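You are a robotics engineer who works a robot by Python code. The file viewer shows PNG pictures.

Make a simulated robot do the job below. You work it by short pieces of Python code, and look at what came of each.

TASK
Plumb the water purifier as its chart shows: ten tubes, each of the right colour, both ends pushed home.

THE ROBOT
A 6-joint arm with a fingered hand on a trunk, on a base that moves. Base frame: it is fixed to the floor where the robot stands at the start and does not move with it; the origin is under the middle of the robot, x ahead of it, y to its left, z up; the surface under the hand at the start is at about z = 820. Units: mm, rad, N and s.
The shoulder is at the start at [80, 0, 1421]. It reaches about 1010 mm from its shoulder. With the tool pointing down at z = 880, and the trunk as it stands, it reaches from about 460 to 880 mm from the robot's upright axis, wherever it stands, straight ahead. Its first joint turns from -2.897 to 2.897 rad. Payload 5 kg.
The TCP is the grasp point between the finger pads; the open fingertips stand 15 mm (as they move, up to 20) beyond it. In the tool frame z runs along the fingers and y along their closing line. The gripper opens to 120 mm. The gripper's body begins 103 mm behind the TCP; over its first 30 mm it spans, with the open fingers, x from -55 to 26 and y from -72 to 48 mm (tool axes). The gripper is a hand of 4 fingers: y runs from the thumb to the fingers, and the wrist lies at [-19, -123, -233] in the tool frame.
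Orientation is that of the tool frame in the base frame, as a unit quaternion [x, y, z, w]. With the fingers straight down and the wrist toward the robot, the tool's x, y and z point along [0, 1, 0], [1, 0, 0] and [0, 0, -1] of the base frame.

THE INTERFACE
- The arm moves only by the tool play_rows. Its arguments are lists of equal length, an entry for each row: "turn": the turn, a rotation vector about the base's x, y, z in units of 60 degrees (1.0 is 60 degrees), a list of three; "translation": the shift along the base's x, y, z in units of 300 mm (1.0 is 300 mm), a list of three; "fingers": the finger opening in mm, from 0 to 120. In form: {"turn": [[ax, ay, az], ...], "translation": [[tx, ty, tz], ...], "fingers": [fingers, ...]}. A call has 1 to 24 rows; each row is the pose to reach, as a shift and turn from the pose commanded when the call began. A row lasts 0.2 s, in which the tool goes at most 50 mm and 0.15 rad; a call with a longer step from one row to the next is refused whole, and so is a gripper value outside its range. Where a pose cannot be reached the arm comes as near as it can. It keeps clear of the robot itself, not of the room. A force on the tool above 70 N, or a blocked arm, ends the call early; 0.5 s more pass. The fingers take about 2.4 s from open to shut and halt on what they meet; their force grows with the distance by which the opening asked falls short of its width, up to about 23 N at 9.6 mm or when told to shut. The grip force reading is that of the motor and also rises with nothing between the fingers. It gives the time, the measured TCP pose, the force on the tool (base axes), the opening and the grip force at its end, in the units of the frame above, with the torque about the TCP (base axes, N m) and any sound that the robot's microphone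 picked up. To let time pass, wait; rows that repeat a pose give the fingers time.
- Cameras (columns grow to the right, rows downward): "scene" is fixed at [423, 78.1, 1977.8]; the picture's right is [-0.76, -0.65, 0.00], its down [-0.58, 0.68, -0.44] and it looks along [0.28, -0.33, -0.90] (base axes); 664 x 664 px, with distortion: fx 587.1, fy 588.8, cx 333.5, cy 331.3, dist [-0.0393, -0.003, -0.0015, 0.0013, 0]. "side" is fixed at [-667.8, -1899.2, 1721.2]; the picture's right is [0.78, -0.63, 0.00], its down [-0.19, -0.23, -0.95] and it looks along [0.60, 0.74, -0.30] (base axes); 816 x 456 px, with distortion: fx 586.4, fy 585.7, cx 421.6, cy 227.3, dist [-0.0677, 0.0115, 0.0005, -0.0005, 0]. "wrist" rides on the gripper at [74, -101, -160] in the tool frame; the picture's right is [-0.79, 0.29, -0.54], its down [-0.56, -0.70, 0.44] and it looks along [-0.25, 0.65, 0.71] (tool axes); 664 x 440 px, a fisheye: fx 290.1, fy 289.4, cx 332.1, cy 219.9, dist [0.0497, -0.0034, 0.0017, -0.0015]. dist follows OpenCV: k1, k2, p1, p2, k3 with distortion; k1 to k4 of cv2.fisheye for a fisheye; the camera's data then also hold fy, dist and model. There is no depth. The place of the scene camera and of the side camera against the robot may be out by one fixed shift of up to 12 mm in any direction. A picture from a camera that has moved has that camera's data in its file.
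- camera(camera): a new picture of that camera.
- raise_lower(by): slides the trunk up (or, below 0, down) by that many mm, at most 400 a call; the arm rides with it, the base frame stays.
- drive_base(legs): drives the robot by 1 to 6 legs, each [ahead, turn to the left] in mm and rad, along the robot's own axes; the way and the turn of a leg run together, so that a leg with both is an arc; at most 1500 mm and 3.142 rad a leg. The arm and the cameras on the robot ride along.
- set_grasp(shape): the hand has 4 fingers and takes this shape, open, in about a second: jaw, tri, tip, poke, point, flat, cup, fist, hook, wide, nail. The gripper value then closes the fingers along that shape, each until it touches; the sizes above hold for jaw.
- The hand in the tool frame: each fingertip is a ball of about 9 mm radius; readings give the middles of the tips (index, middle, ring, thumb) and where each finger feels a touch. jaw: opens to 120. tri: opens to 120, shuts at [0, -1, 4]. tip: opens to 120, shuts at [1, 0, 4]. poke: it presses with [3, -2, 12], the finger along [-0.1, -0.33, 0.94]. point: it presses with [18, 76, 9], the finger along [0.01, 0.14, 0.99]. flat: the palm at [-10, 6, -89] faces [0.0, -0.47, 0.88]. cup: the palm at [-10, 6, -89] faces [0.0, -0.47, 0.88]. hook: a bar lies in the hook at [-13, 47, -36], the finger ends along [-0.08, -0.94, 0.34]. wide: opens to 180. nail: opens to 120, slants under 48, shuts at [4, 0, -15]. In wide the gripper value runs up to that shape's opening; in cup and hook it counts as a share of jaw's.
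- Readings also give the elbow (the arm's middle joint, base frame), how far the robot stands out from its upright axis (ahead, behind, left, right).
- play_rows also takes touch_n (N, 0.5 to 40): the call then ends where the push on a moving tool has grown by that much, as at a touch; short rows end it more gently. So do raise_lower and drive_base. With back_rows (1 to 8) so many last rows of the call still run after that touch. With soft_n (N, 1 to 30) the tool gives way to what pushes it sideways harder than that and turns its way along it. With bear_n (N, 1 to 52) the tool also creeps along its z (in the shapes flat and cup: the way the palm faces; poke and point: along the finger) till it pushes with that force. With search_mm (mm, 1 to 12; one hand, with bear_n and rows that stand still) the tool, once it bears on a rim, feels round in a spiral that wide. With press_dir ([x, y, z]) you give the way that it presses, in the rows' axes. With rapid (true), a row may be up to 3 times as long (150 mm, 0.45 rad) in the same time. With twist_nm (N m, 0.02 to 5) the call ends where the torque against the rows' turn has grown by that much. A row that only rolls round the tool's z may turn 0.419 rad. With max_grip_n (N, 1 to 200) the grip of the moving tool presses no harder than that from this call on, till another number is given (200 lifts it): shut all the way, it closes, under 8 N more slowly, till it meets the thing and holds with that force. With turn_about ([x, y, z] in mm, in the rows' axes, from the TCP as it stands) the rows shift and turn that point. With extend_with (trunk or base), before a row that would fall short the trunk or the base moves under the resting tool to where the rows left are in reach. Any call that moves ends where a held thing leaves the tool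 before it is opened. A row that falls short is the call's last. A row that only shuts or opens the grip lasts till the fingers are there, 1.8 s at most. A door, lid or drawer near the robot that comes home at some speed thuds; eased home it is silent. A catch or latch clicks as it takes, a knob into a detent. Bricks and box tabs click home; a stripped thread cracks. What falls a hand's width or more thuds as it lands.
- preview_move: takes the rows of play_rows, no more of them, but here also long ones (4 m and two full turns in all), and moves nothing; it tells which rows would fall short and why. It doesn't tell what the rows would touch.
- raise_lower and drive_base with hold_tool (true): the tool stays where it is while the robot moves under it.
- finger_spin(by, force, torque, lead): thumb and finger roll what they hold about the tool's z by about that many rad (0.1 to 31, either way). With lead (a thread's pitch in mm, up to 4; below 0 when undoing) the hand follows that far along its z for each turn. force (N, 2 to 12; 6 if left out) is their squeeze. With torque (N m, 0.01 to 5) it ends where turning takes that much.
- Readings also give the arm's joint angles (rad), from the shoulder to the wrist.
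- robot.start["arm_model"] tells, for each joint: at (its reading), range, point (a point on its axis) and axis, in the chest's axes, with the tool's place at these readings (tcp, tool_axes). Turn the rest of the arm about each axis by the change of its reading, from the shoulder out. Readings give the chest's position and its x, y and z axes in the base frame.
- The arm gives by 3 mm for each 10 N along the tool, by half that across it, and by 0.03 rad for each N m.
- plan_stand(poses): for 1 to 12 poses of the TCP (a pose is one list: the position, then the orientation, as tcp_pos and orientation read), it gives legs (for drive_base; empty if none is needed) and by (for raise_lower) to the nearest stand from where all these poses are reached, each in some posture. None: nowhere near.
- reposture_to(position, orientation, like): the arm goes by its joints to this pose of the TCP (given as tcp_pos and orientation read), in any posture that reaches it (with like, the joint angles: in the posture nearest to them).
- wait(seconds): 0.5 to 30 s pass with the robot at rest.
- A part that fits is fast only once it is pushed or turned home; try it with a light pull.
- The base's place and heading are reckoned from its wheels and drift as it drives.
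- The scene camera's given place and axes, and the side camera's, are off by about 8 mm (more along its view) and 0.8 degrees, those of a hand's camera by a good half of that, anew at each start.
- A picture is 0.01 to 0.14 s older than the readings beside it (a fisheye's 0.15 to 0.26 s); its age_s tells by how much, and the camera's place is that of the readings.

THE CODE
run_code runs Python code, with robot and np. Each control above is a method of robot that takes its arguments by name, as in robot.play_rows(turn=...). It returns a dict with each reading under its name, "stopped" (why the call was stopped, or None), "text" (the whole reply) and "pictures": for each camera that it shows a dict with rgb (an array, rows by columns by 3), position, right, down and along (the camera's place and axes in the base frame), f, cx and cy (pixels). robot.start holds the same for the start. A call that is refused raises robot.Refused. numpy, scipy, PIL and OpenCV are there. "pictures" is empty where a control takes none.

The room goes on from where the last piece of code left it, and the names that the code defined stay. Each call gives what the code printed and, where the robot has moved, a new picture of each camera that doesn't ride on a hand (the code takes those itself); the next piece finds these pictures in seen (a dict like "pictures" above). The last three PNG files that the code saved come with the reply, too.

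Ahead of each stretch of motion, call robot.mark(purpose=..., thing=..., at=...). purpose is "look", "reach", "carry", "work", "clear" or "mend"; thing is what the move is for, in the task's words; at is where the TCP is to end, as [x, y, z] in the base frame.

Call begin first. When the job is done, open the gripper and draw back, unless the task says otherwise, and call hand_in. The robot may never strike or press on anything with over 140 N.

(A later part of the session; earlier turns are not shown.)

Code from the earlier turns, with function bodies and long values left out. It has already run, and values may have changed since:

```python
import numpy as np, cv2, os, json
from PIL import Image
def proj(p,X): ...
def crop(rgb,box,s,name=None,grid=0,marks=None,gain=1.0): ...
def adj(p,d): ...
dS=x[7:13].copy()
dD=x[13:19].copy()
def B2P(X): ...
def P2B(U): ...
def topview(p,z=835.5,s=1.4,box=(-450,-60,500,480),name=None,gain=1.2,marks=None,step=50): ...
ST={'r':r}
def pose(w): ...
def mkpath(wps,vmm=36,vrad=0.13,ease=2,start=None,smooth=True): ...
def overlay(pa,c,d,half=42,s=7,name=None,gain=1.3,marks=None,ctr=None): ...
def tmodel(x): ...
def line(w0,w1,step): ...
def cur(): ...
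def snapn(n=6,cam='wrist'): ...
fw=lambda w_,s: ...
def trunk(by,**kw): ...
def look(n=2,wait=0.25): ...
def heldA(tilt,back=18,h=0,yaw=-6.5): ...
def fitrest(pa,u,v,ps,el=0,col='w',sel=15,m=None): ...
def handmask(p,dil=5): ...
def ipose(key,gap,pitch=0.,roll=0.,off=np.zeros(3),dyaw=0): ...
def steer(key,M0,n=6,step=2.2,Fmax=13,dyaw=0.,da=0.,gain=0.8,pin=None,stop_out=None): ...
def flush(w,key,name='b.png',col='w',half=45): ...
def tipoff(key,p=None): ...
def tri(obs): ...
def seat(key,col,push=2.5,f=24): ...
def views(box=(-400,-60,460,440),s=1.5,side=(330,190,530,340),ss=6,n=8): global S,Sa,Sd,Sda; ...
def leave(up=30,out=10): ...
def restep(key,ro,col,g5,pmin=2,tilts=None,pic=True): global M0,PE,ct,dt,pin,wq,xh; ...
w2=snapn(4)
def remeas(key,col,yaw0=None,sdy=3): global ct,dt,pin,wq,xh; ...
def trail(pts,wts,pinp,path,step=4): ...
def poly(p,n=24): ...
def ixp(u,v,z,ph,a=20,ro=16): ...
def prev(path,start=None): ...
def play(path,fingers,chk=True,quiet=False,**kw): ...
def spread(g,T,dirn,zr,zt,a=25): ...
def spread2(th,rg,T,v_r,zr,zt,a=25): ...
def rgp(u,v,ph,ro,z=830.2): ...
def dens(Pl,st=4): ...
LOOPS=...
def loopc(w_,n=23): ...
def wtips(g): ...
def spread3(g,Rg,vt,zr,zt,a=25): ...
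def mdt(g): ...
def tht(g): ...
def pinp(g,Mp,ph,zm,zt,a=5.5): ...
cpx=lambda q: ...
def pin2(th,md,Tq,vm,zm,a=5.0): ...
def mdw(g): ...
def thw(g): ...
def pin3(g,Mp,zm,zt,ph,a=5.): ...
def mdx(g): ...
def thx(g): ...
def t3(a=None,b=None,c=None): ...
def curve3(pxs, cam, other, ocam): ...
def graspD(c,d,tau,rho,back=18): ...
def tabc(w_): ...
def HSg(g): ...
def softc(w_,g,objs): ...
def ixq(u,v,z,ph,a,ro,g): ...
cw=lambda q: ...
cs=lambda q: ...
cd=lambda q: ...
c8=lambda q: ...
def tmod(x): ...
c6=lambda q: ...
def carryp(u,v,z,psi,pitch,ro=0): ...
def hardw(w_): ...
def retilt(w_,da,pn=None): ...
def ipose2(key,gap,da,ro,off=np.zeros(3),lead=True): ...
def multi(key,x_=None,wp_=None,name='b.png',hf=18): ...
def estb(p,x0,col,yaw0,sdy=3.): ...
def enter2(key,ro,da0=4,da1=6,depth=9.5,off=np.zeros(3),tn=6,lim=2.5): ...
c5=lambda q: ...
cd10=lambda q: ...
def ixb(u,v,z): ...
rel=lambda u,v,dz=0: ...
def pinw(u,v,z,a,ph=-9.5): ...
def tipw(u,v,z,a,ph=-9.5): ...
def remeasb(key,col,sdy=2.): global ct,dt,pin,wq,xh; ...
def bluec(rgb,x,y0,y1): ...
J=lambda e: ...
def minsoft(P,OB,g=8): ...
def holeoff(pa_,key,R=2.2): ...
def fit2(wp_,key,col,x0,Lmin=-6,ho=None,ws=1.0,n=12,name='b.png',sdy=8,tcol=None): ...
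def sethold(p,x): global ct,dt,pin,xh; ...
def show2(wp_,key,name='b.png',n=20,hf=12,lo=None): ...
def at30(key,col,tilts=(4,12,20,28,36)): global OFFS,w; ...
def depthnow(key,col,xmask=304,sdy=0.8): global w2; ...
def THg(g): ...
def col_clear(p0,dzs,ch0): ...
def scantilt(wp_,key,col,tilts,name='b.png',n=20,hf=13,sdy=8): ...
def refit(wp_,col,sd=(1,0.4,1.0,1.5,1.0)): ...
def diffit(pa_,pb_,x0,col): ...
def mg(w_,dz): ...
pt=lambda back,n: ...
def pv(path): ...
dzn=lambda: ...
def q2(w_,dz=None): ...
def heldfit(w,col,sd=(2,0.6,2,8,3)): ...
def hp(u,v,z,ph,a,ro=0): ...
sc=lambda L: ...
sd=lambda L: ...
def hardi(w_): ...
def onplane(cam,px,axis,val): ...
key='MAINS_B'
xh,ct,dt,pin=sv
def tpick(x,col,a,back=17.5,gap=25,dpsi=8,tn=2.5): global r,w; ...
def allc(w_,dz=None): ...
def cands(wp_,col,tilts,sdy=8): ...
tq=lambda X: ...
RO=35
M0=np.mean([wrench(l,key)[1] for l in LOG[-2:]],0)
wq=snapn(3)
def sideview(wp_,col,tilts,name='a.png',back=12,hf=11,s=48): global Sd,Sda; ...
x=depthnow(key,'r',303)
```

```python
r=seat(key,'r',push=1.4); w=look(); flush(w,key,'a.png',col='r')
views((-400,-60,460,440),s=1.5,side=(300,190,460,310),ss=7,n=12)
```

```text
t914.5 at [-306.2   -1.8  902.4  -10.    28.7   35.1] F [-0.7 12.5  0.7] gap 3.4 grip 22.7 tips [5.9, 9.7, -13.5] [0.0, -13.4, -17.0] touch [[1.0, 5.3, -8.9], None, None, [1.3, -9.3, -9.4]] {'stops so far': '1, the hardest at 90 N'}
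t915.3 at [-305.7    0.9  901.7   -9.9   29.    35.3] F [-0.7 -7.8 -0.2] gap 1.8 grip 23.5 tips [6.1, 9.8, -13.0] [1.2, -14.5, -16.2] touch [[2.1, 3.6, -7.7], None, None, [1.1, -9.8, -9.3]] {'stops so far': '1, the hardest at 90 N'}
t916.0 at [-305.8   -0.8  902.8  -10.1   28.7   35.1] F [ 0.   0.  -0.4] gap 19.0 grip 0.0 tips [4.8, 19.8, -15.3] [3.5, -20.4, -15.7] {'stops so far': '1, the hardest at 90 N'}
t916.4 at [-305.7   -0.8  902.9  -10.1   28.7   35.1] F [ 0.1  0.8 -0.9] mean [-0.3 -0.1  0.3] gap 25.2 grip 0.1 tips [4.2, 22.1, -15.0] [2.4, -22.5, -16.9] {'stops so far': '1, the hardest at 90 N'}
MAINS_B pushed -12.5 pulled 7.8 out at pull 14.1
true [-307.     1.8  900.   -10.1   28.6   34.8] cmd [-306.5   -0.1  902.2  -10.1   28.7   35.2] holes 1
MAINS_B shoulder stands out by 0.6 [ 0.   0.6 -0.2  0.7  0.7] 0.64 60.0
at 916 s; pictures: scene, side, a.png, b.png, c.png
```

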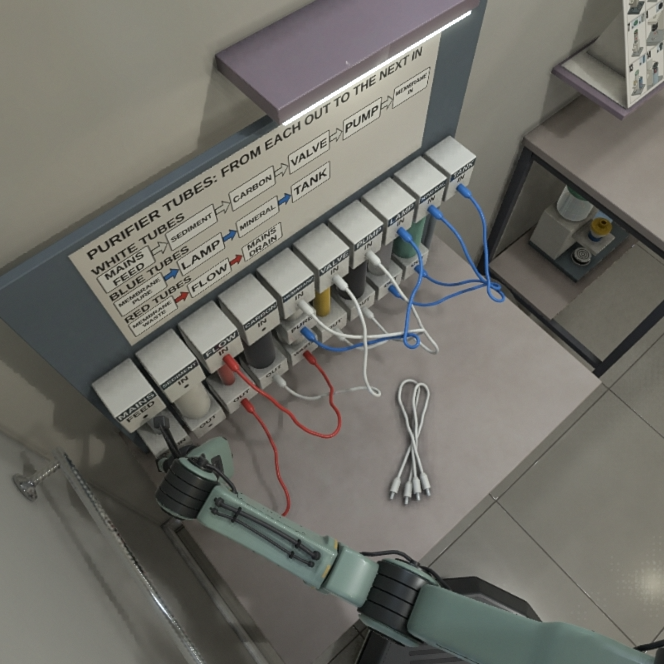

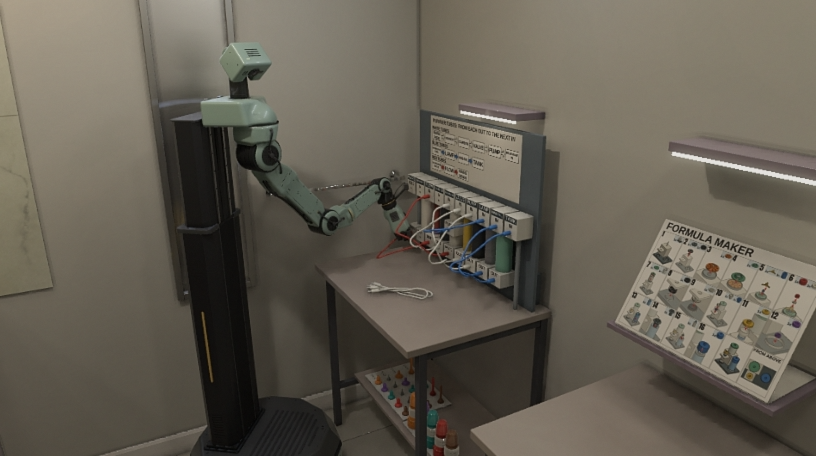

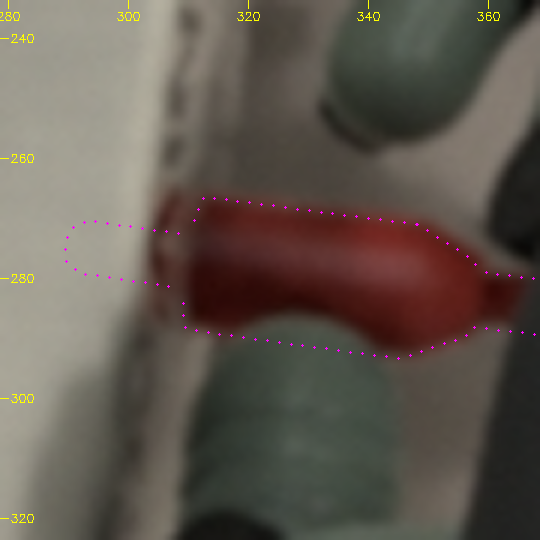

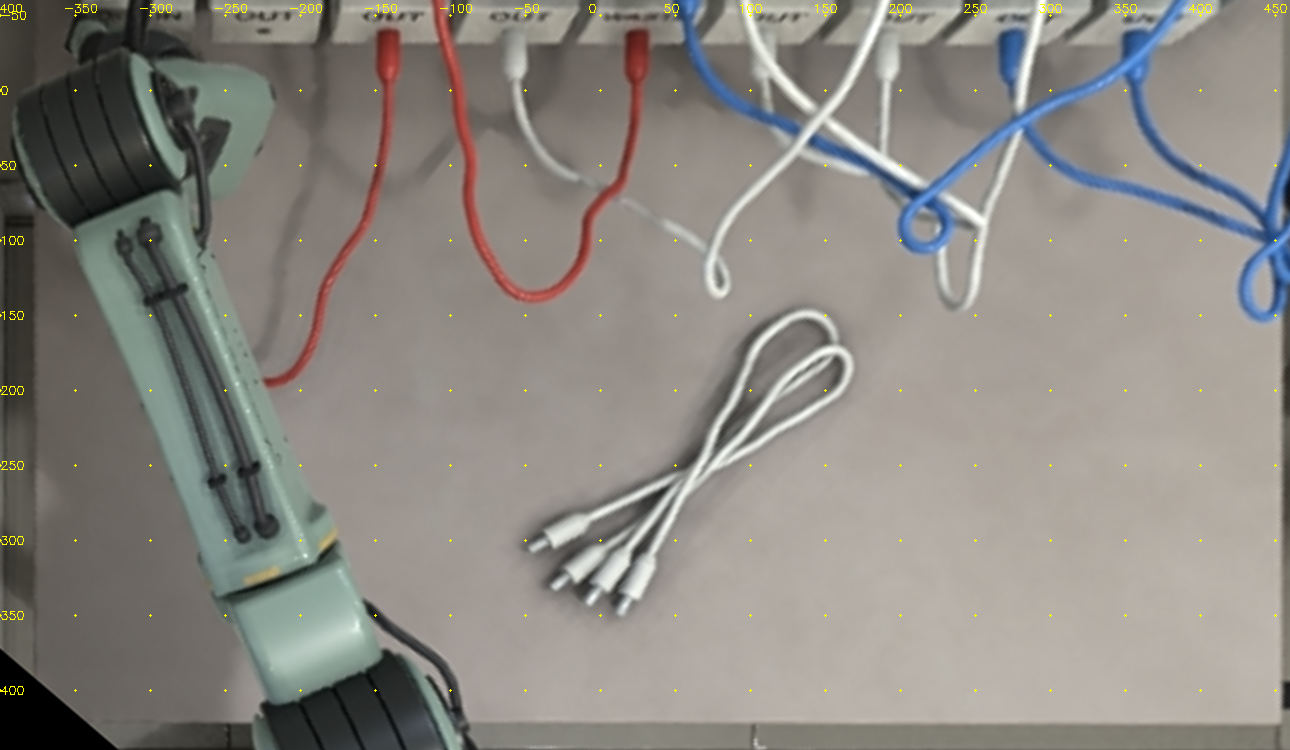

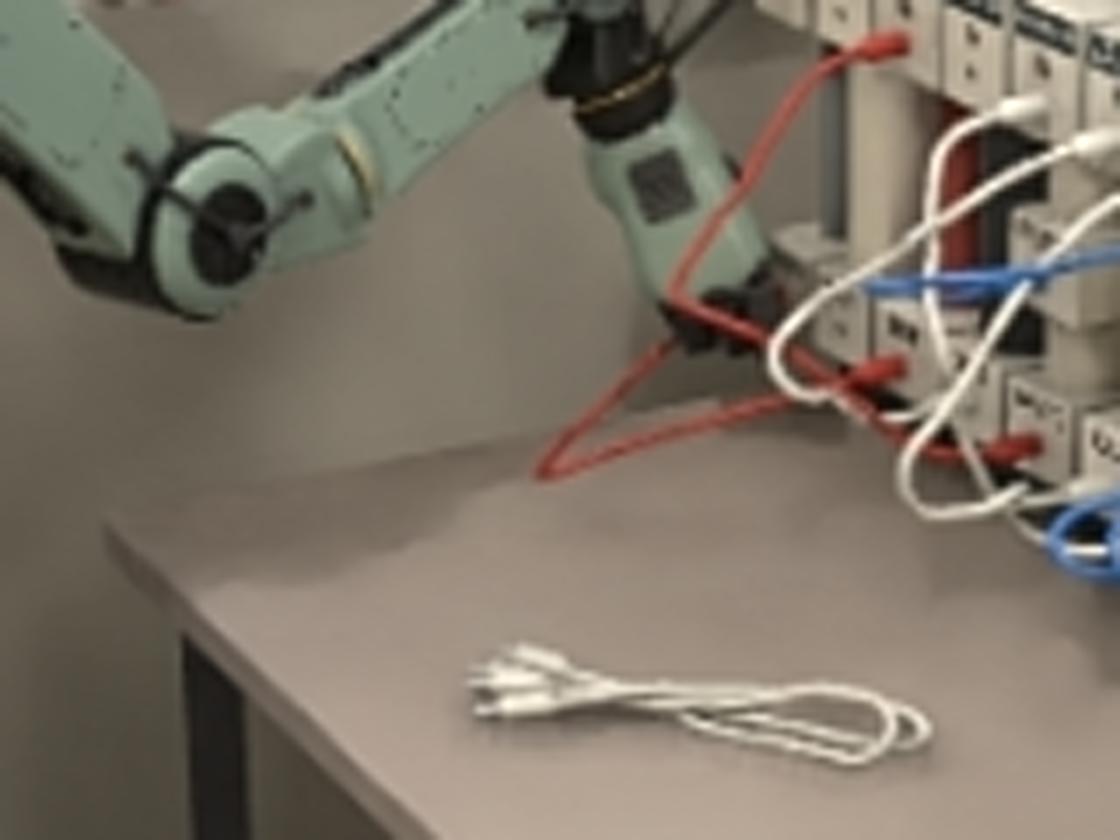

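```python
S=snapn(30,'scene'); Sa=adj(S,dS)
im=crop(S['rgb'],(380,372,440,512),9,gain=1.0).astype(float); a_,b_=np.percentile(im,[1,99.9]); im=np.clip((im-a_)/(b_-a_)*255,0,255).astype(np.uint8)
Image.fromarray(np.rot90(im).copy()).save('a.png')
topview(Sa,z=828,s=5,box=(-70,130,190,370),name='b.png')
Sd=snapn(30,'side'); Image.fromarray(crop(Sd['rgb'],(360,274,440,306),16,gain=1.4)).save('c.png')
```

```text
at 916 s; pictures: a.png, b.png, c.png
```

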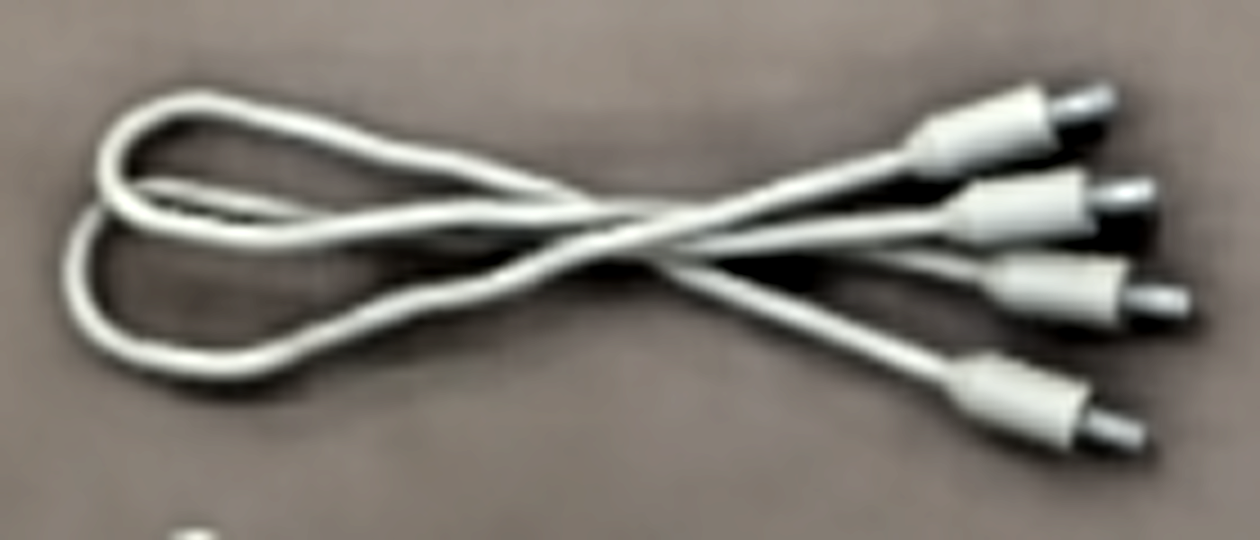

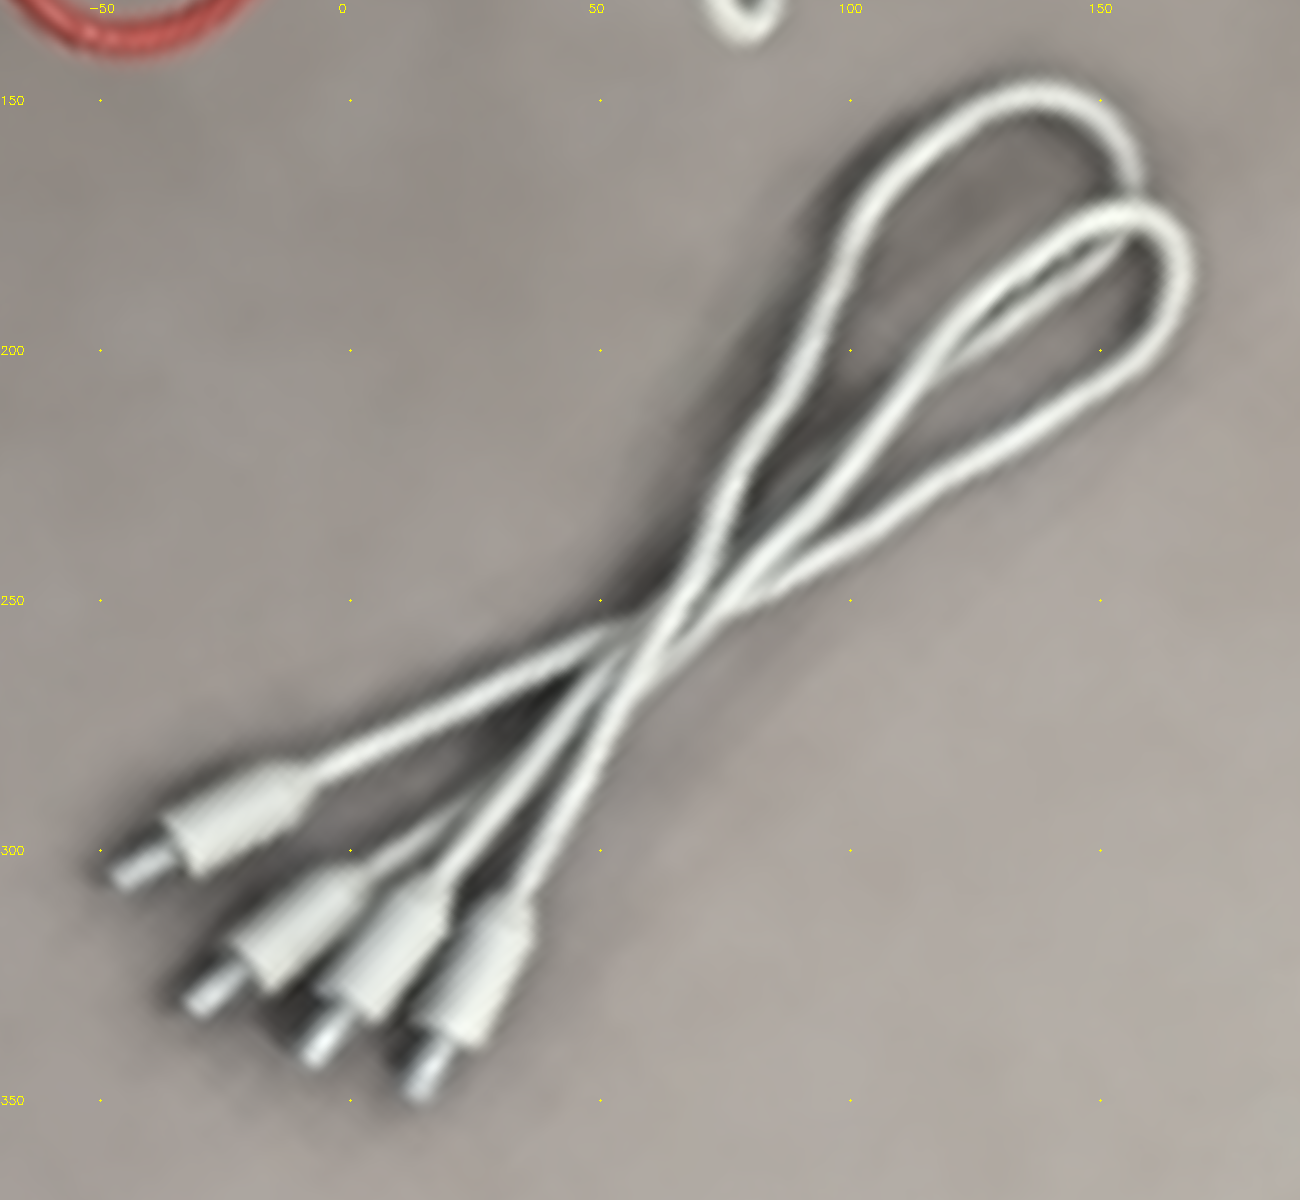

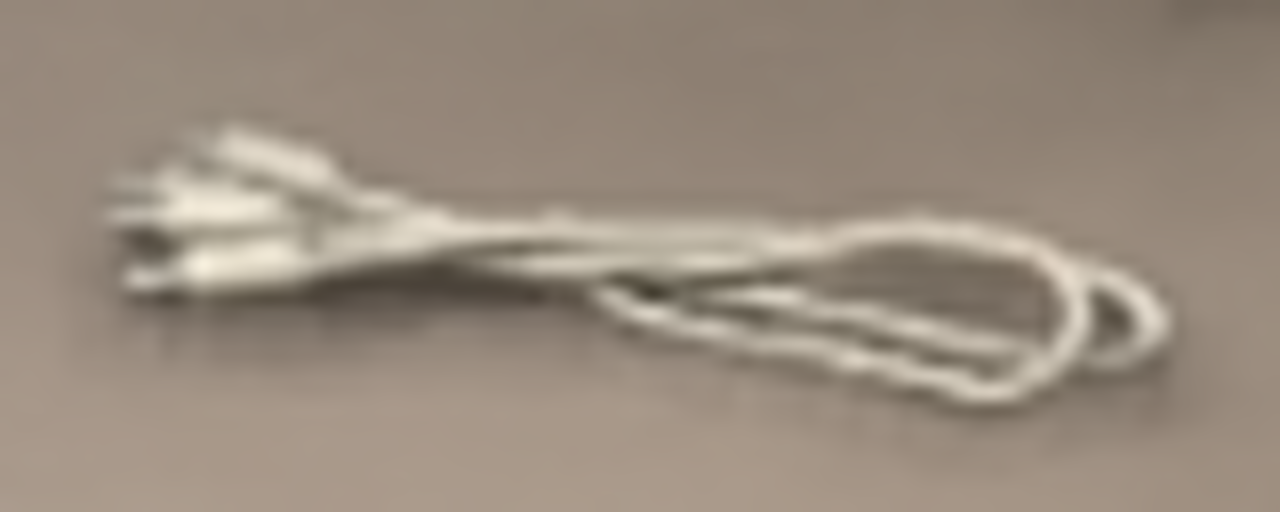

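```python
Sda=adj(Sd,dD)
sd=lambda q:np.array(q,float)/16+[360,274]-0.47
sc=lambda uv:proj(Sa,P2B([uv[0],uv[1],828]))[0]
for nm,uv,q in (('D tip',(14,347),(140,280)),('D cone',(33,312),(310,262)),('C tip',(-7,340),(125,213)),('C cone',(18,308),(300,210)),('B tip',(-30,330),(130,183)),('A tip',(-45,305),(190,135)),('A cone',(-10,285),(335,178)),('cross',(62,260),(560,228))):
    print(nm,tri([(Sa,sc(uv)),(Sda,sd(q))]).round(1))
for dz in (-55,0,60):
    print(dz)
    for ph in (140,150,160,170,180):
        print(' ',ph,[(mg(hp(35,322,832,ph,a),dz),round(float(q2(hp(35,322,832,ph,a),dz)),2)) if mg(hp(35,322,832,ph,a),dz)!='  --  ' else None for a in (10,20,28)])
print('left')
for ph in (140,160,175,190):
    print(' ',ph,[mg(hp(-230,280,845,ph,a),120) for a in (-30,-15,0,15,28)])
```

```text
D tip [ 14.5 346.7 826.3]
D cone [ 32.6 311.7 830.3]
C tip [ -8.1 340.  833.1]
C cone [ 16.5 307.4 836.1]
B tip [-30.1 329.3 830. ]
A tip [-45.7 305.4 831.6]
A cone [-10.1 284.7 829.5]
cross [ 59.4 260.4 838.1]
-55
  140 [(' 0.07j4', 0.1), ('-0.01j4', 0.18), ('-0.06j4', 0.24)]
  150 [('-0.01j4', 0.15), ('-0.09j4', 0.23), ('-0.13j4', 0.29)]
  160 [('-0.08j4', 0.2), ('-0.16j4', 0.28), ('-0.20j4', 0.34)]
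  170 [('-0.16j4', 0.24), ('-0.22j4', 0.32), ('-0.26j4', 0.38)]
  180 [('-0.22j4', 0.28), ('-0.28j4', 0.35), ('-0.31j4', 0.41)]
0
  140 [(' 0.20j4', 0.08), (' 0.11j4', 0.17), (' 0.05j4', 0.24)]
  150 [(' 0.11j4', 0.13), (' 0.03j4', 0.22), ('-0.01j4', 0.29)]
  160 [(' 0.04j4', 0.18), ('-0.03j4', 0.27), ('-0.07j4', 0.34)]
  170 [('-0.03j4', 0.22), ('-0.09j4', 0.31), ('-0.12j4', 0.39)]
  180 [('-0.09j4', 0.26), ('-0.14j4', 0.35), ('-0.17j4', 0.42)]
60
  140 [(' 0.33j4', 0.08), (' 0.25j4', 0.18), (' 0.20j4', 0.26)]
  150 [(' 0.25j4', 0.14), (' 0.18j4', 0.24), (' 0.14j4', 0.32)]
  160 [(' 0.18j4', 0.19), (' 0.12j4', 0.29), (' 0.09j4', 0.38)]
  170 [(' 0.12j4', 0.23), (' 0.07j4', 0.34), (' 0.06j4', 0.43)]
  180 [(' 0.06j4', 0.28), (' 0.03j4', 0.38), (' 0.03j4', 0.48)]
left
  140 [' 0.95j2', ' 0.95j2', ' 0.98j4', ' 0.80j4', ' 0.68j4']
  160 [' 0.95j2', ' 1.00j2', ' 0.78j4', ' 0.61j4', ' 0.52j4']
  175 [' 1.00j2', ' 0.84j4', ' 0.63j4', ' 0.49j4', ' 0.45j4']
  190 [' 0.87j4', ' 0.67j4', ' 0.50j4', ' 0.41j4', '  --  ']
at 916 s; pictures: none, as the robot has not moved
```

```python
xD,inf=fitrest(Sa,20,336,155,-6,'w',sel=6); print(xD.round(1),inf['rms'],inf['W'])
for dz in (60,100,135):
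    print(dz,[(ph,mg(hp(80,347,832,ph,22),dz),round(float(q2(hp(80,347,832,ph,22),dz)),2)) for ph in (150,160,170)],[(ph,mg(ixp(36,305,836,ph,8,18),dz)) for ph in (120,140,155)])
# fitted loops, updated
R2a=dens(np.array([[-151,0,910],[-151,40,908],[-163,100,895],[-190,150,880],[-205,195,866],[-228,205,862],[-255,190,868],[-285,130,885],[-303,50,906],[-305,0,910.]]))
im=np.clip(S['rgb'],0,255).astype(np.uint8); im=cv2.resize(im,None,fx=3,fy=3,interpolation=cv2.INTER_CUBIC)
for q in proj(Sa,P2B(R2a[::3])): cv2.circle(im,tuple(((q+.5)*3).round().astype(int).tolist()),1,(255,255,0),-1)
im2=crop(Sd['rgb'],(350,220,450,290),7,gain=1.4).copy()
for q in proj(Sda,P2B(R2a[::3])): cv2.circle(im2,tuple(((q-[350,220]+.5)*7).round().astype(int).tolist()),1,(255,255,0),-1)
Image.fromarray(np.hstack([im[1150:1640,450:1000],im2])).save('a.png')
LOOPS['R2']=R2a; OB2={'R1':LOOPS['R1'],'R2':R2a}; key='SED_B'
sv=(xh.copy(),ct.copy(),dt.copy(),pin.copy())
for tl in (12,16,20):
    ct,dt=heldA(tl,17,4,-3)
    for RO in (-10,-16,-22,-28):
        w_=retilt(ipose(key,-13.8,0,RO),2,np.array([4,-2,-12.])); print(tl,RO,softc(w_,6,OB2),hardi(w_)[1],[mg(w_,dz) for dz in (-100,-55,0)],allc(w_,-100) if mg(w_,-100)!='  --  ' else '')
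xh,ct,dt,pin=sv
```

```text
[ 19.4 337.5 827.3 153.6  -6.2] 0.78 36.0
60 [(150, ' 0.11j4', 0.28), (160, ' 0.06j4', 0.33), (170, ' 0.02j4', 0.37)] [(120, ' 0.30j4'), (140, ' 0.20j4'), (155, ' 0.14j4')]
100 [(150, ' 0.23j4', 0.32), (160, ' 0.19j4', 0.37), (170, ' 0.16j4', 0.42)] [(120, ' 0.41j4'), (140, ' 0.31j4'), (155, ' 0.25j4')]
135 [(150, ' 0.35j4', 0.37), (160, ' 0.33j4', 0.44), (170, ' 0.32j4', 0.5)] [(120, ' 0.51j4'), (140, ' 0.41j4'), (155, ' 0.35j4')]
12 -10 R1:94(11) R2:22(14) tab 75 hard -13 (np.int64(2), np.int64(5)) [' 0.18j4', ' 0.28j4', '  --  '] (-13, 12, 5)
12 -16 R1:99(11) R2:19(13) tab 71 hard -7 (np.int64(2), np.int64(5)) [' 0.20j4', '  --  ', '  --  '] (-7, 12, 5)
12 -22 R1:105(11) R2:12(13) tab 67 hard 8 (np.int64(2), np.int64(5)) [' 0.25j4', '  --  ', '  --  '] (7, 24, 1)
12 -28 R1:112(11) R2:6(13) tab 63 hard 3 (np.int64(2), np.int64(4)) ['  --  ', '  --  ', '  --  '] 
16 -10 R1:93(11) R2:22(14) tab 75 hard -8 (np.int64(2), np.int64(5)) [' 0.20j4', ' 0.29j4', ' 0.25j2'] (-8, 12, 5)
16 -16 R1:98(11) R2:19(13) tab 71 hard -2 (np.int64(2), np.int64(5)) [' 0.21j4', ' 0.31j4', '  --  '] (-2, 12, 5)
16 -22 R1:104(11) R2:12(13) tab 67 hard 14 (np.int64(2), np.int64(5)) [' 0.22j4', '  --  ', '  --  '] (7, 24, 1)
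16 -28 R1:110(11) R2:5(13) tab 63 hard 5 (np.int64(2), np.int64(4)) ['  --  ', '  --  ', '  --  '] 
20 -10 R1:92(11) R2:22(14) tab 75 hard -3 (np.int64(2), np.int64(5)) [' 0.22j4', ' 0.31j4', ' 0.45j4'] (-3, 12, 5)
20 -16 R1:97(11) R2:18(13) tab 71 hard 5 (np.int64(2), np.int64(5)) [' 0.23j4', ' 0.32j4', '  --  '] (5, 12, 5)
20 -22 R1:103(11) R2:11(13) tab 66 hard 20 (np.int64(2), np.int64(4)) [' 0.24j4', ' 0.33j2', '  --  '] (7, 24, 1)
20 -28 R1:108(11) R2:5(13) tab 62 hard 7 (np.int64(2), np.int64(4)) [' 0.25j4', '  --  ', '  --  '] (7, 24, 1)
at 916 s; pictures: a.png
```

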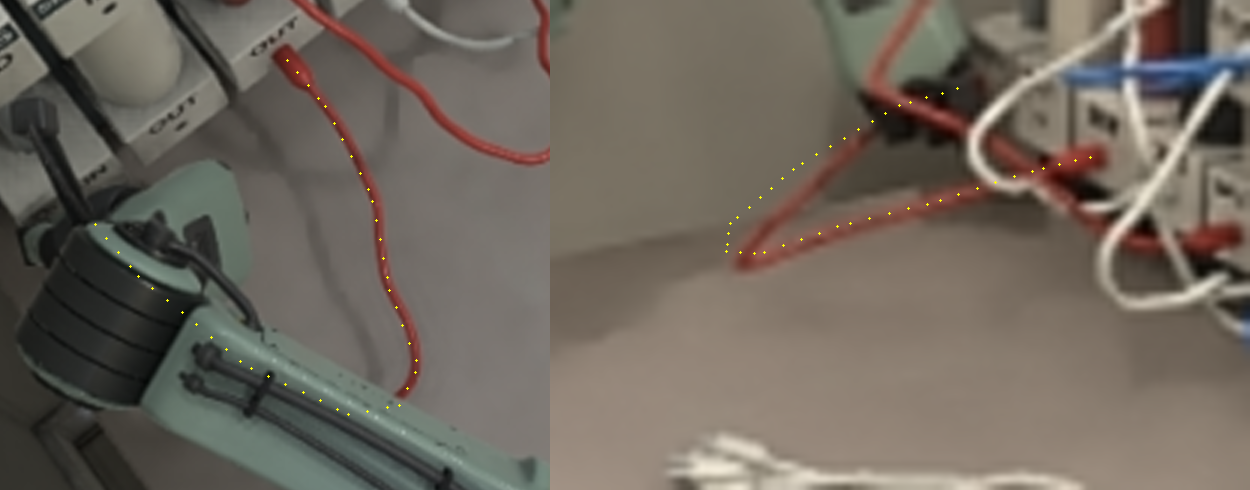

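```python
R2a[:,2]-=np.clip((R2a[:,1]-40)/165,0,1)*12; LOOPS['R2']=R2a; OB2={k:LOOPS[k] for k in ('R1','R2','W5')}
ST['cmd']=w['true'].copy(); l1=leave(22,12)
Hd=ixp(38,300,868,125,8,18)
P=mkpath([l1,[-285,85,935,2,28,33],[-215,235,935,50,20,20],[-70,320,905,95,12,18],Hd],vmm=40,vrad=0.14); print(len(P),pv(P)[:200])
for w_ in P: print(w_.round(0),softc(w_,30,OB2),mg(w_,dzn()),round(q2(w_),2),allc(w_))
```

```text
21 would fall short: row 17, 18, 19, 20, 21 (row 17: joint 5 at its end (1 is at the shoulder); short by 21.0 mm and 0.087 rad; the last pose is in reach with the trunk moved by 50.0 mm; with extend_with
[-303.   13.  907.  -10.   29.   35.] R1:121(5) R2:9(21) W5:150(15) tab 66 hard 24  0.36j4 0.61 (13, 24, 1)
[-296.   36.  918.   -8.   28.   34.] R1:103(9) R2:24(23) W5:145(15) tab 77 hard 46  0.29j4 0.56 (39, 24, 1)
[-287.   70.  929.   -1.   28.   33.] R1:79(9) R2:37(23) W5:139(15) tab 89 hard 74  0.22j4 0.48 (72, 26, 1)
[-278.   97.  933.    7.   27.   32.] R1:63(9) R2:48(15) W5:135(15) tab 94 hard 94  0.18j4 0.42 (93, 26, 1)
[-268.  121.  934.   14.   26.   30.] R1:51(9) R2:46(15) W5:133(15) tab 97 hard 113  0.15j4 0.37 (99, 22, 0)
[-257.  144.  935.   21.   25.   28.] R1:43(9) R2:49(15) W5:132(15) tab 100 hard 130  0.13j4 0.33 (99, 22, 0)
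[-247.  166.  935.   28.   24.   26.] R1:37(9) R2:48(16) W5:132(15) tab 101 hard 139  0.11j4 0.28 (99, 22, 0)
[-235.  188.  934.   35.   22.   24.] R1:34(9) R2:50(16) W5:132(15) tab 102 hard 145  0.10j4 0.24 (99, 22, 0)
[-221.  208.  933.   43.   21.   23.] R1:33(9) R2:55(16) W5:131(15) tab 102 hard 150  0.09j4 0.2 (99, 22, 0)
[-205.  228.  931.   50.   20.   21.] R1:32(9) R2:63(16) W5:128(15) tab 101 hard 150  0.09j4 0.16 (99, 22, 0)
[-187.  245.  928.   57.   19.   20.] R1:31(9) R2:72(16) W5:125(15) tab 99 hard 150  0.08j4 0.12 (99, 22, 0)
[-166.  262.  925.   65.   17.   20.] R1:33(9) R2:84(16) W5:117(11) tab 96 hard 148  0.08j4 0.1 (99, 22, 0)
[-144.  277.  920.   72.   16.   19.] R1:37(9) R2:97(16) W5:105(11) tab 92 hard 145  0.07j4 0.07 (99, 22, 0)
[-119.  290.  915.   80.   15.   19.] R1:43(9) R2:114(16) W5:93(11) tab 87 hard 142  0.05j4 0.06 (99, 22, 0)
[-92. 301. 910.  87.  14.  18.] R1:50(9) R2:132(16) W5:82(11) tab 83 hard 138  0.03j4 0.06 (99, 22, 0)
[-64. 310. 905.  95.  12.  18.] R1:61(9) R2:149(15) W5:74(11) tab 78 hard 134  0.00j4 0.07 (99, 22, 0)
[-34. 318. 900. 102.  11.  18.] R1:77(9) R2:167(15) W5:68(11) tab 73 hard 130 -0.03j4 0.08 (99, 22, 0)
[ -3. 324. 895. 110.  10.  18.] R1:95(9) R2:187(15) W5:68(11) tab 68 hard 126 -0.06j4 0.1 (99, 22, 0)
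[ 29. 329. 890. 117.   9.  18.] R1:115(9) R2:209(15) W5:73(11) tab 62 hard 122 -0.09j4 0.13 (99, 22, 0)
[ 51. 332. 886. 122.   8.  18.] R1:128(9) R2:225(15) W5:79(11) tab 59 hard 119 -0.11j4 0.15 (99, 22, 0)
[ 62. 333. 884. 125.   8.  18.] R1:136(9) R2:234(15) W5:82(11) tab 57 hard 118 -0.12j4 0.17 (99, 22, 0)
at 916 s; pictures: scene, side
```

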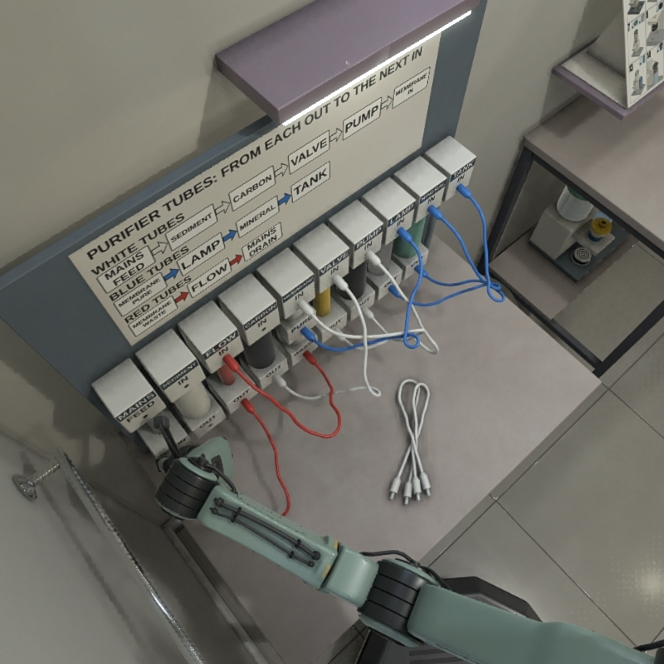

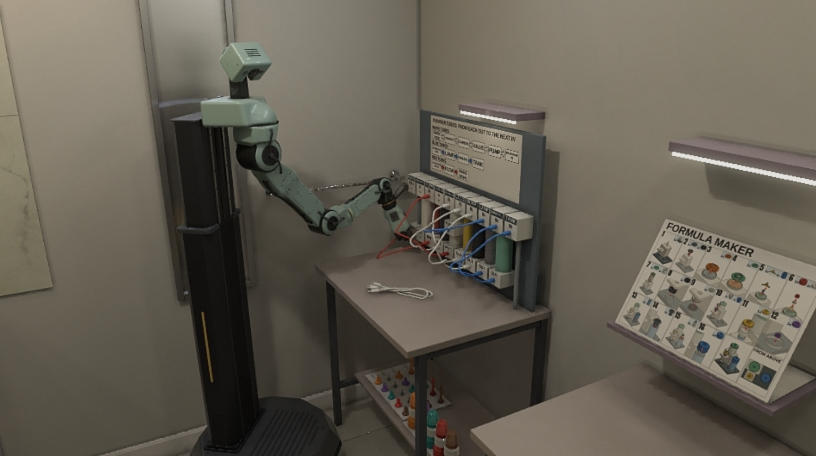

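```python
E=np.array([-120,295,920,80,15,8.])
P=mkpath([l1,[-285,85,935,2,28,32],[-215,235,938,48,20,14],E],vmm=40,vrad=0.14); t_=pv(P); print(len(P),t_[:60],minsoft(P[2:],OB2,30)); assert t_.startswith('every')
robot.mark(purpose='clear',thing='red tube at MAINS DRAIN',at=P2B(E[:3]).tolist())
r=play(P,[25,25,25]+np.linspace(30,70,len(P)-3).tolist())
Hd=ixp(38,300,858,140,8,18)
robot.mark(purpose='reach',thing='white tube',at=P2B(Hd[:3]).tolist())
r=trunk(170,hold_tool=True); print(dzn()); ST['cmd']=None
P=mkpath([[0,320,905,118,10,15],Hd],vmm=36,vrad=0.14); t_=pv(P); print(len(P),t_[:60],minsoft(P,OB2,70),[mg(x_,dzn()) for x_ in P[::3]]); assert t_.startswith('every')
r=play(P,70)
w=look(3); t,Rm=pose(w['true']); T=np.array(w['r']['fingertips']); print('tips',[B2P(t+Rm@x).round(1) for x in T[[0,3]]])
Image.fromarray(crop(w['rgb'],(200,120,480,380),4,gain=1.2)).save('a.png')
```

```text
16 every row is in reach
fingertips at the last pose, as now be 36
rows 16 ik True margin (0.12, 4, 7) hard (23.1, 0, 'front', 0) fingers (11.8, 14, 'front', 0) dq 0.18 q_end [ 0.2  -0.07  2.37  0.15 -1.76  0.29]
t920.1 at [-118.   292.1  922.    80.1   15.2    8.2] F [-0.7 -0.5 -0.4] gap 70.5 grip 0.1 tips [0.0, 44.0, 3.1] [-0.1, -45.5, 2.4] {'stops so far': '1, the hardest at 90 N'}
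t923.1 at [-117.5  293.5  920.3   80.1   15.4    8.2] F [-0.5  0.4 -1. ] gap 70.7 grip 0.1 tips [0.0, 44.0, 3.1] [-0.1, -45.5, 2.4] {'stops so far': '1, the hardest at 90 N'}
113.8
10 every row is in reach
fingertips at the last pose, as now be 50 [' 0.60j2', ' 0.53j4', ' 0.35j4', ' 0.29j4']
rows 10 ik True margin (0.3, 4, 9) hard (107.7, 11, 'table', 9) fingers (47.9, 16, 'table', 9) dq 0.21 q_end [ 0.66  0.12  1.54  0.35 -1.71 -1.29]
t925.6 at [ 70.1 326.2 875.8 140.1   8.1  18.1] F [ 0.8 -0.2  0. ] gap 70.7 grip 0.0 tips [0.0, 44.0, 3.1] [-1.0, -46.6, 1.1] {'stops so far': '1, the hardest at 90 N'}
true [ 70.4 327.  875.8 140.2   8.3  18.1] cmd [ 69.8 325.8 874.4 140.    8.   18. ] holes 0
tips [array([ 38.7, 301.2, 859.2]), array([105.3, 355. , 889.1])]
at 926 s; pictures: scene, side, a.png
```

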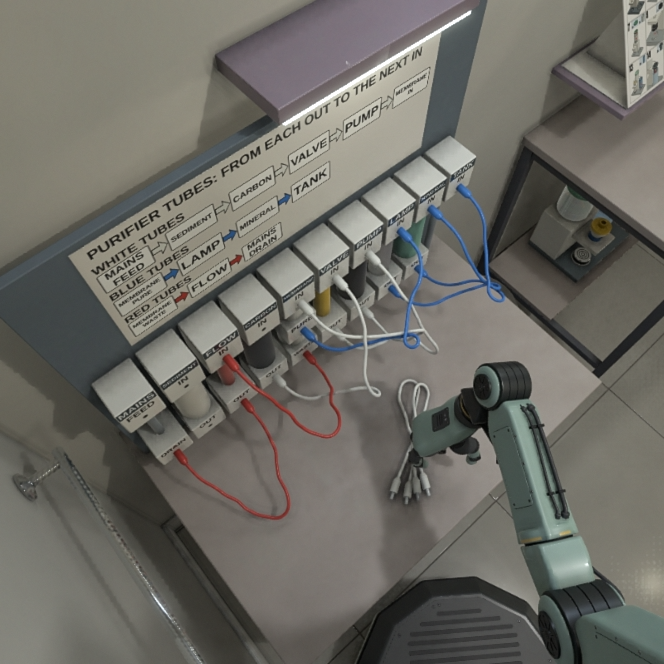

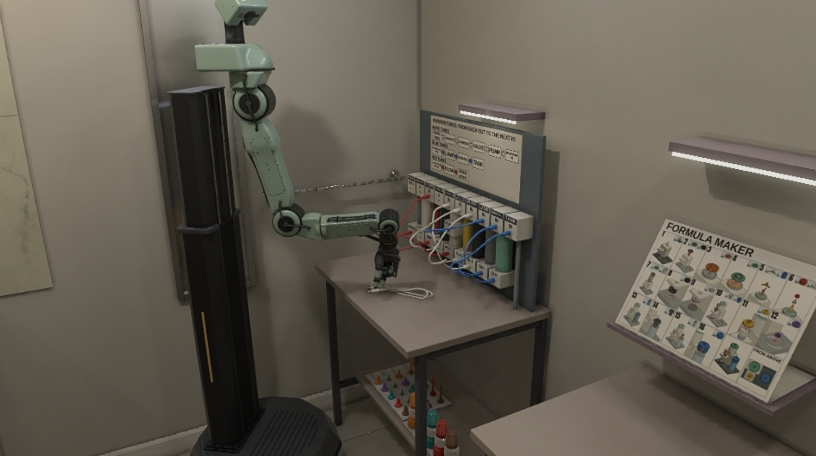

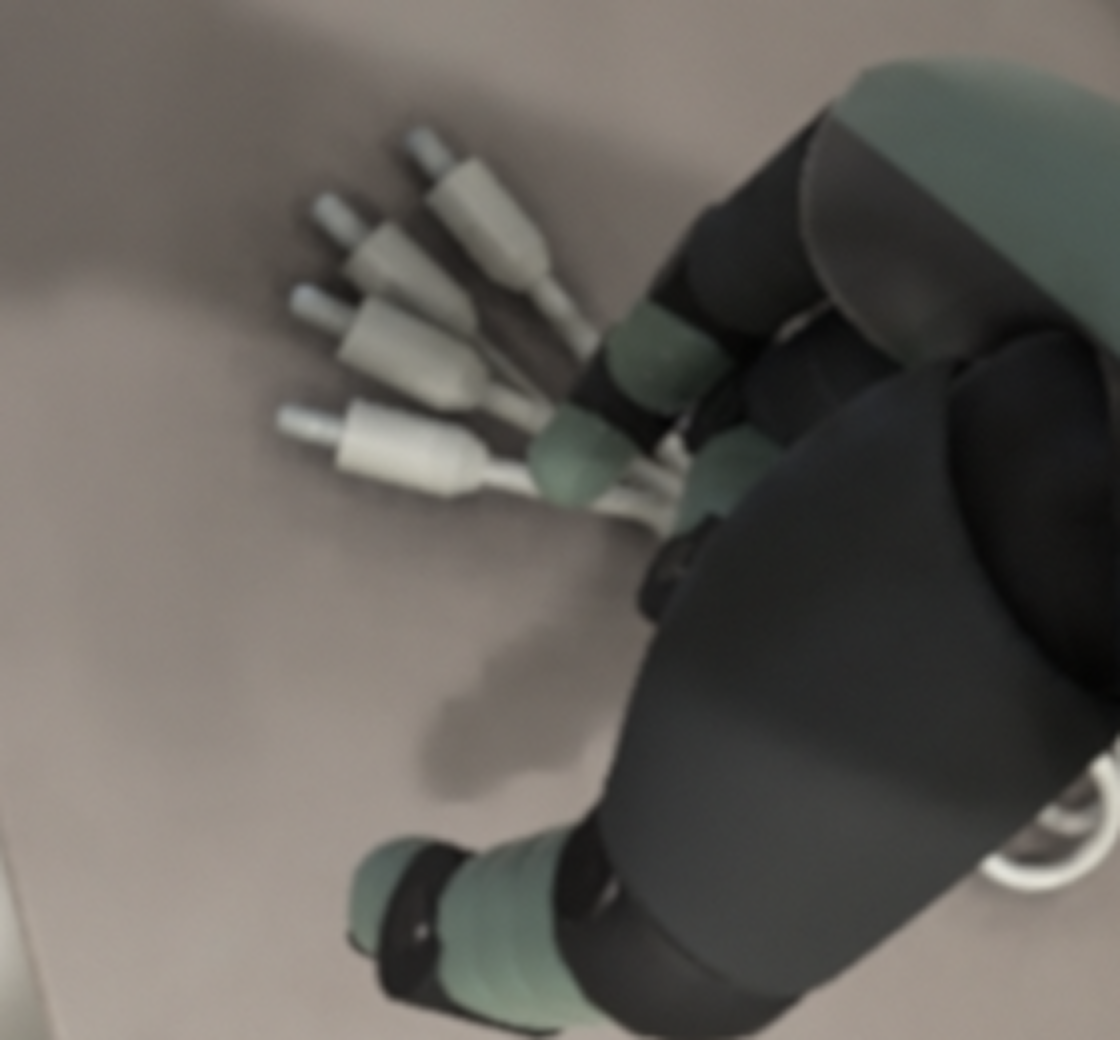

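```python
xw,inf=fitrest(w['cam'],xD[0],xD[1],154,-4,'w',sel=5,m=handmask(w,3)); print(xw.round(1),inf['rms'],inf['W'])
c,d=tmodel(xw); U=B2P(c-42*d); print(U)
ST['cmd']=w['true'].copy()
im=overlay(w['cam'],c,d,half=70,s=7,gain=1.2,name='a.png')
A2=ixp(U[0]+0.5,U[1],834.4,140,8,18); H_=HSg(70); p_,R_=pose(A2); print(np.c_[B2P(p_+H_[13:,:3]@R_.T),H_[13:,3]].round(0))
```

```text
[ 18.7 336.7 827.3 152.8  -6. ] 0.57 82.0
[ 37.8  299.51 831.68]
[[101. 343. 922.  16.]
 [108. 353. 886.  12.]
 [ 15. 276. 874.  12.]
 [ 26. 288. 852.  10.]
 [ 46. 279. 877.  11.]
 [ 65. 297. 881.  10.]
 [ 74. 304. 898.   9.]
 [ 62. 264. 876.  11.]
 [ 81. 281. 886.  10.]
 [ 89. 287. 908.   9.]
 [ 38. 300. 834.   9.]
 [103. 353. 862.   9.]]
at 926 s; pictures: a.png
```

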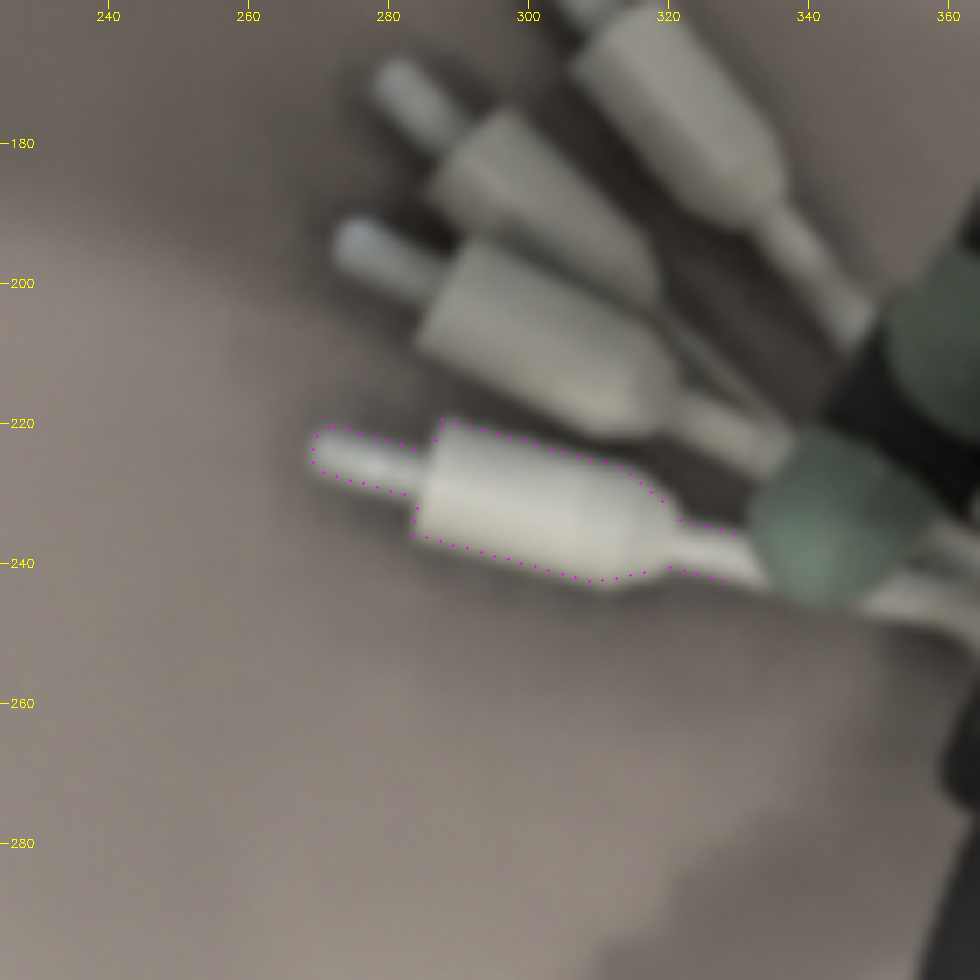

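```python
def pressdrag(s,vias,ph0,ph1,a=8,ro=18,z0=846,vmm=12):
    global r
    A0=ixp(*s,z0,ph0,a,ro); A2=ixp(*s,832.5,ph0,a,ro)
    r=play(np.r_[line(cur(),A0,5),line(A0,A2,2.5)],70,touch_n=3,chk=False)
    t_,R_=pose(cur()); zt=B2P(t_+R_@np.array(r['fingertips'][0]))[2]; print('tip z',zt.round(1),'stopped',bool(r['stopped']))
    if zt>840.5: raise RuntimeError('index stands high')
    z=(zt-1.6) if r['stopped'] else 832.5
    n=len(vias); wp=[ixp(*q,z,ph0+(ph1-ph0)*(i+1)/n,a,ro) for i,q in enumerate(vias)]
    s0=ixp(*s,z,ph0,a,ro); P=np.r_[[s0],mkpath(wp,vmm=vmm,ease=1,start=s0)]
    r=play(P,70,chk=False); return z
robot.mark(purpose='work',thing='white tube',at=P2B(ixp(93,322,835,152,8,18)[:3]).tolist())
z=pressdrag((38,299.8),[(66,313),(93,322)],140,152)
w=look(2); Image.fromarray(crop(w['rgb'],(200,100,480,360),4,gain=1.2)).save('a.png')
views((-200,100,260,440),s=2.5,side=None,n=6)
```

```text
t928.1 at [ 69.4 323.4 851.9 139.7   7.7  17.9] F [1.4 0.4 2.6] gap 70.6 grip 0.0 tips [0.2, 42.6, 2.9] [-1.0, -46.6, 1.1] STOP stopped in row 9: the force on the tool changed by as much as was asked; the commanded pose now lies on the ro {'stops so far': '1, the hardest at 90 N'}
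tip z 836.1 stopped True
t930.2 at [128.  341.2 852.2 152.1   8.1  17.3] F [-2.1 -1.5  6.2] gap 70.7 grip 0.1 tips [0.8, 45.0, 3.1] [-1.1, -45.3, 2.0] {'stops so far': '1, the hardest at 90 N'}
true [127.6 342.9 849.7 152.3   8.4  17.1] cmd [129.5 340.6 850.9 152.    8.   18. ] holes 0
at 930 s; pictures: scene, side, a.png, b.png
```

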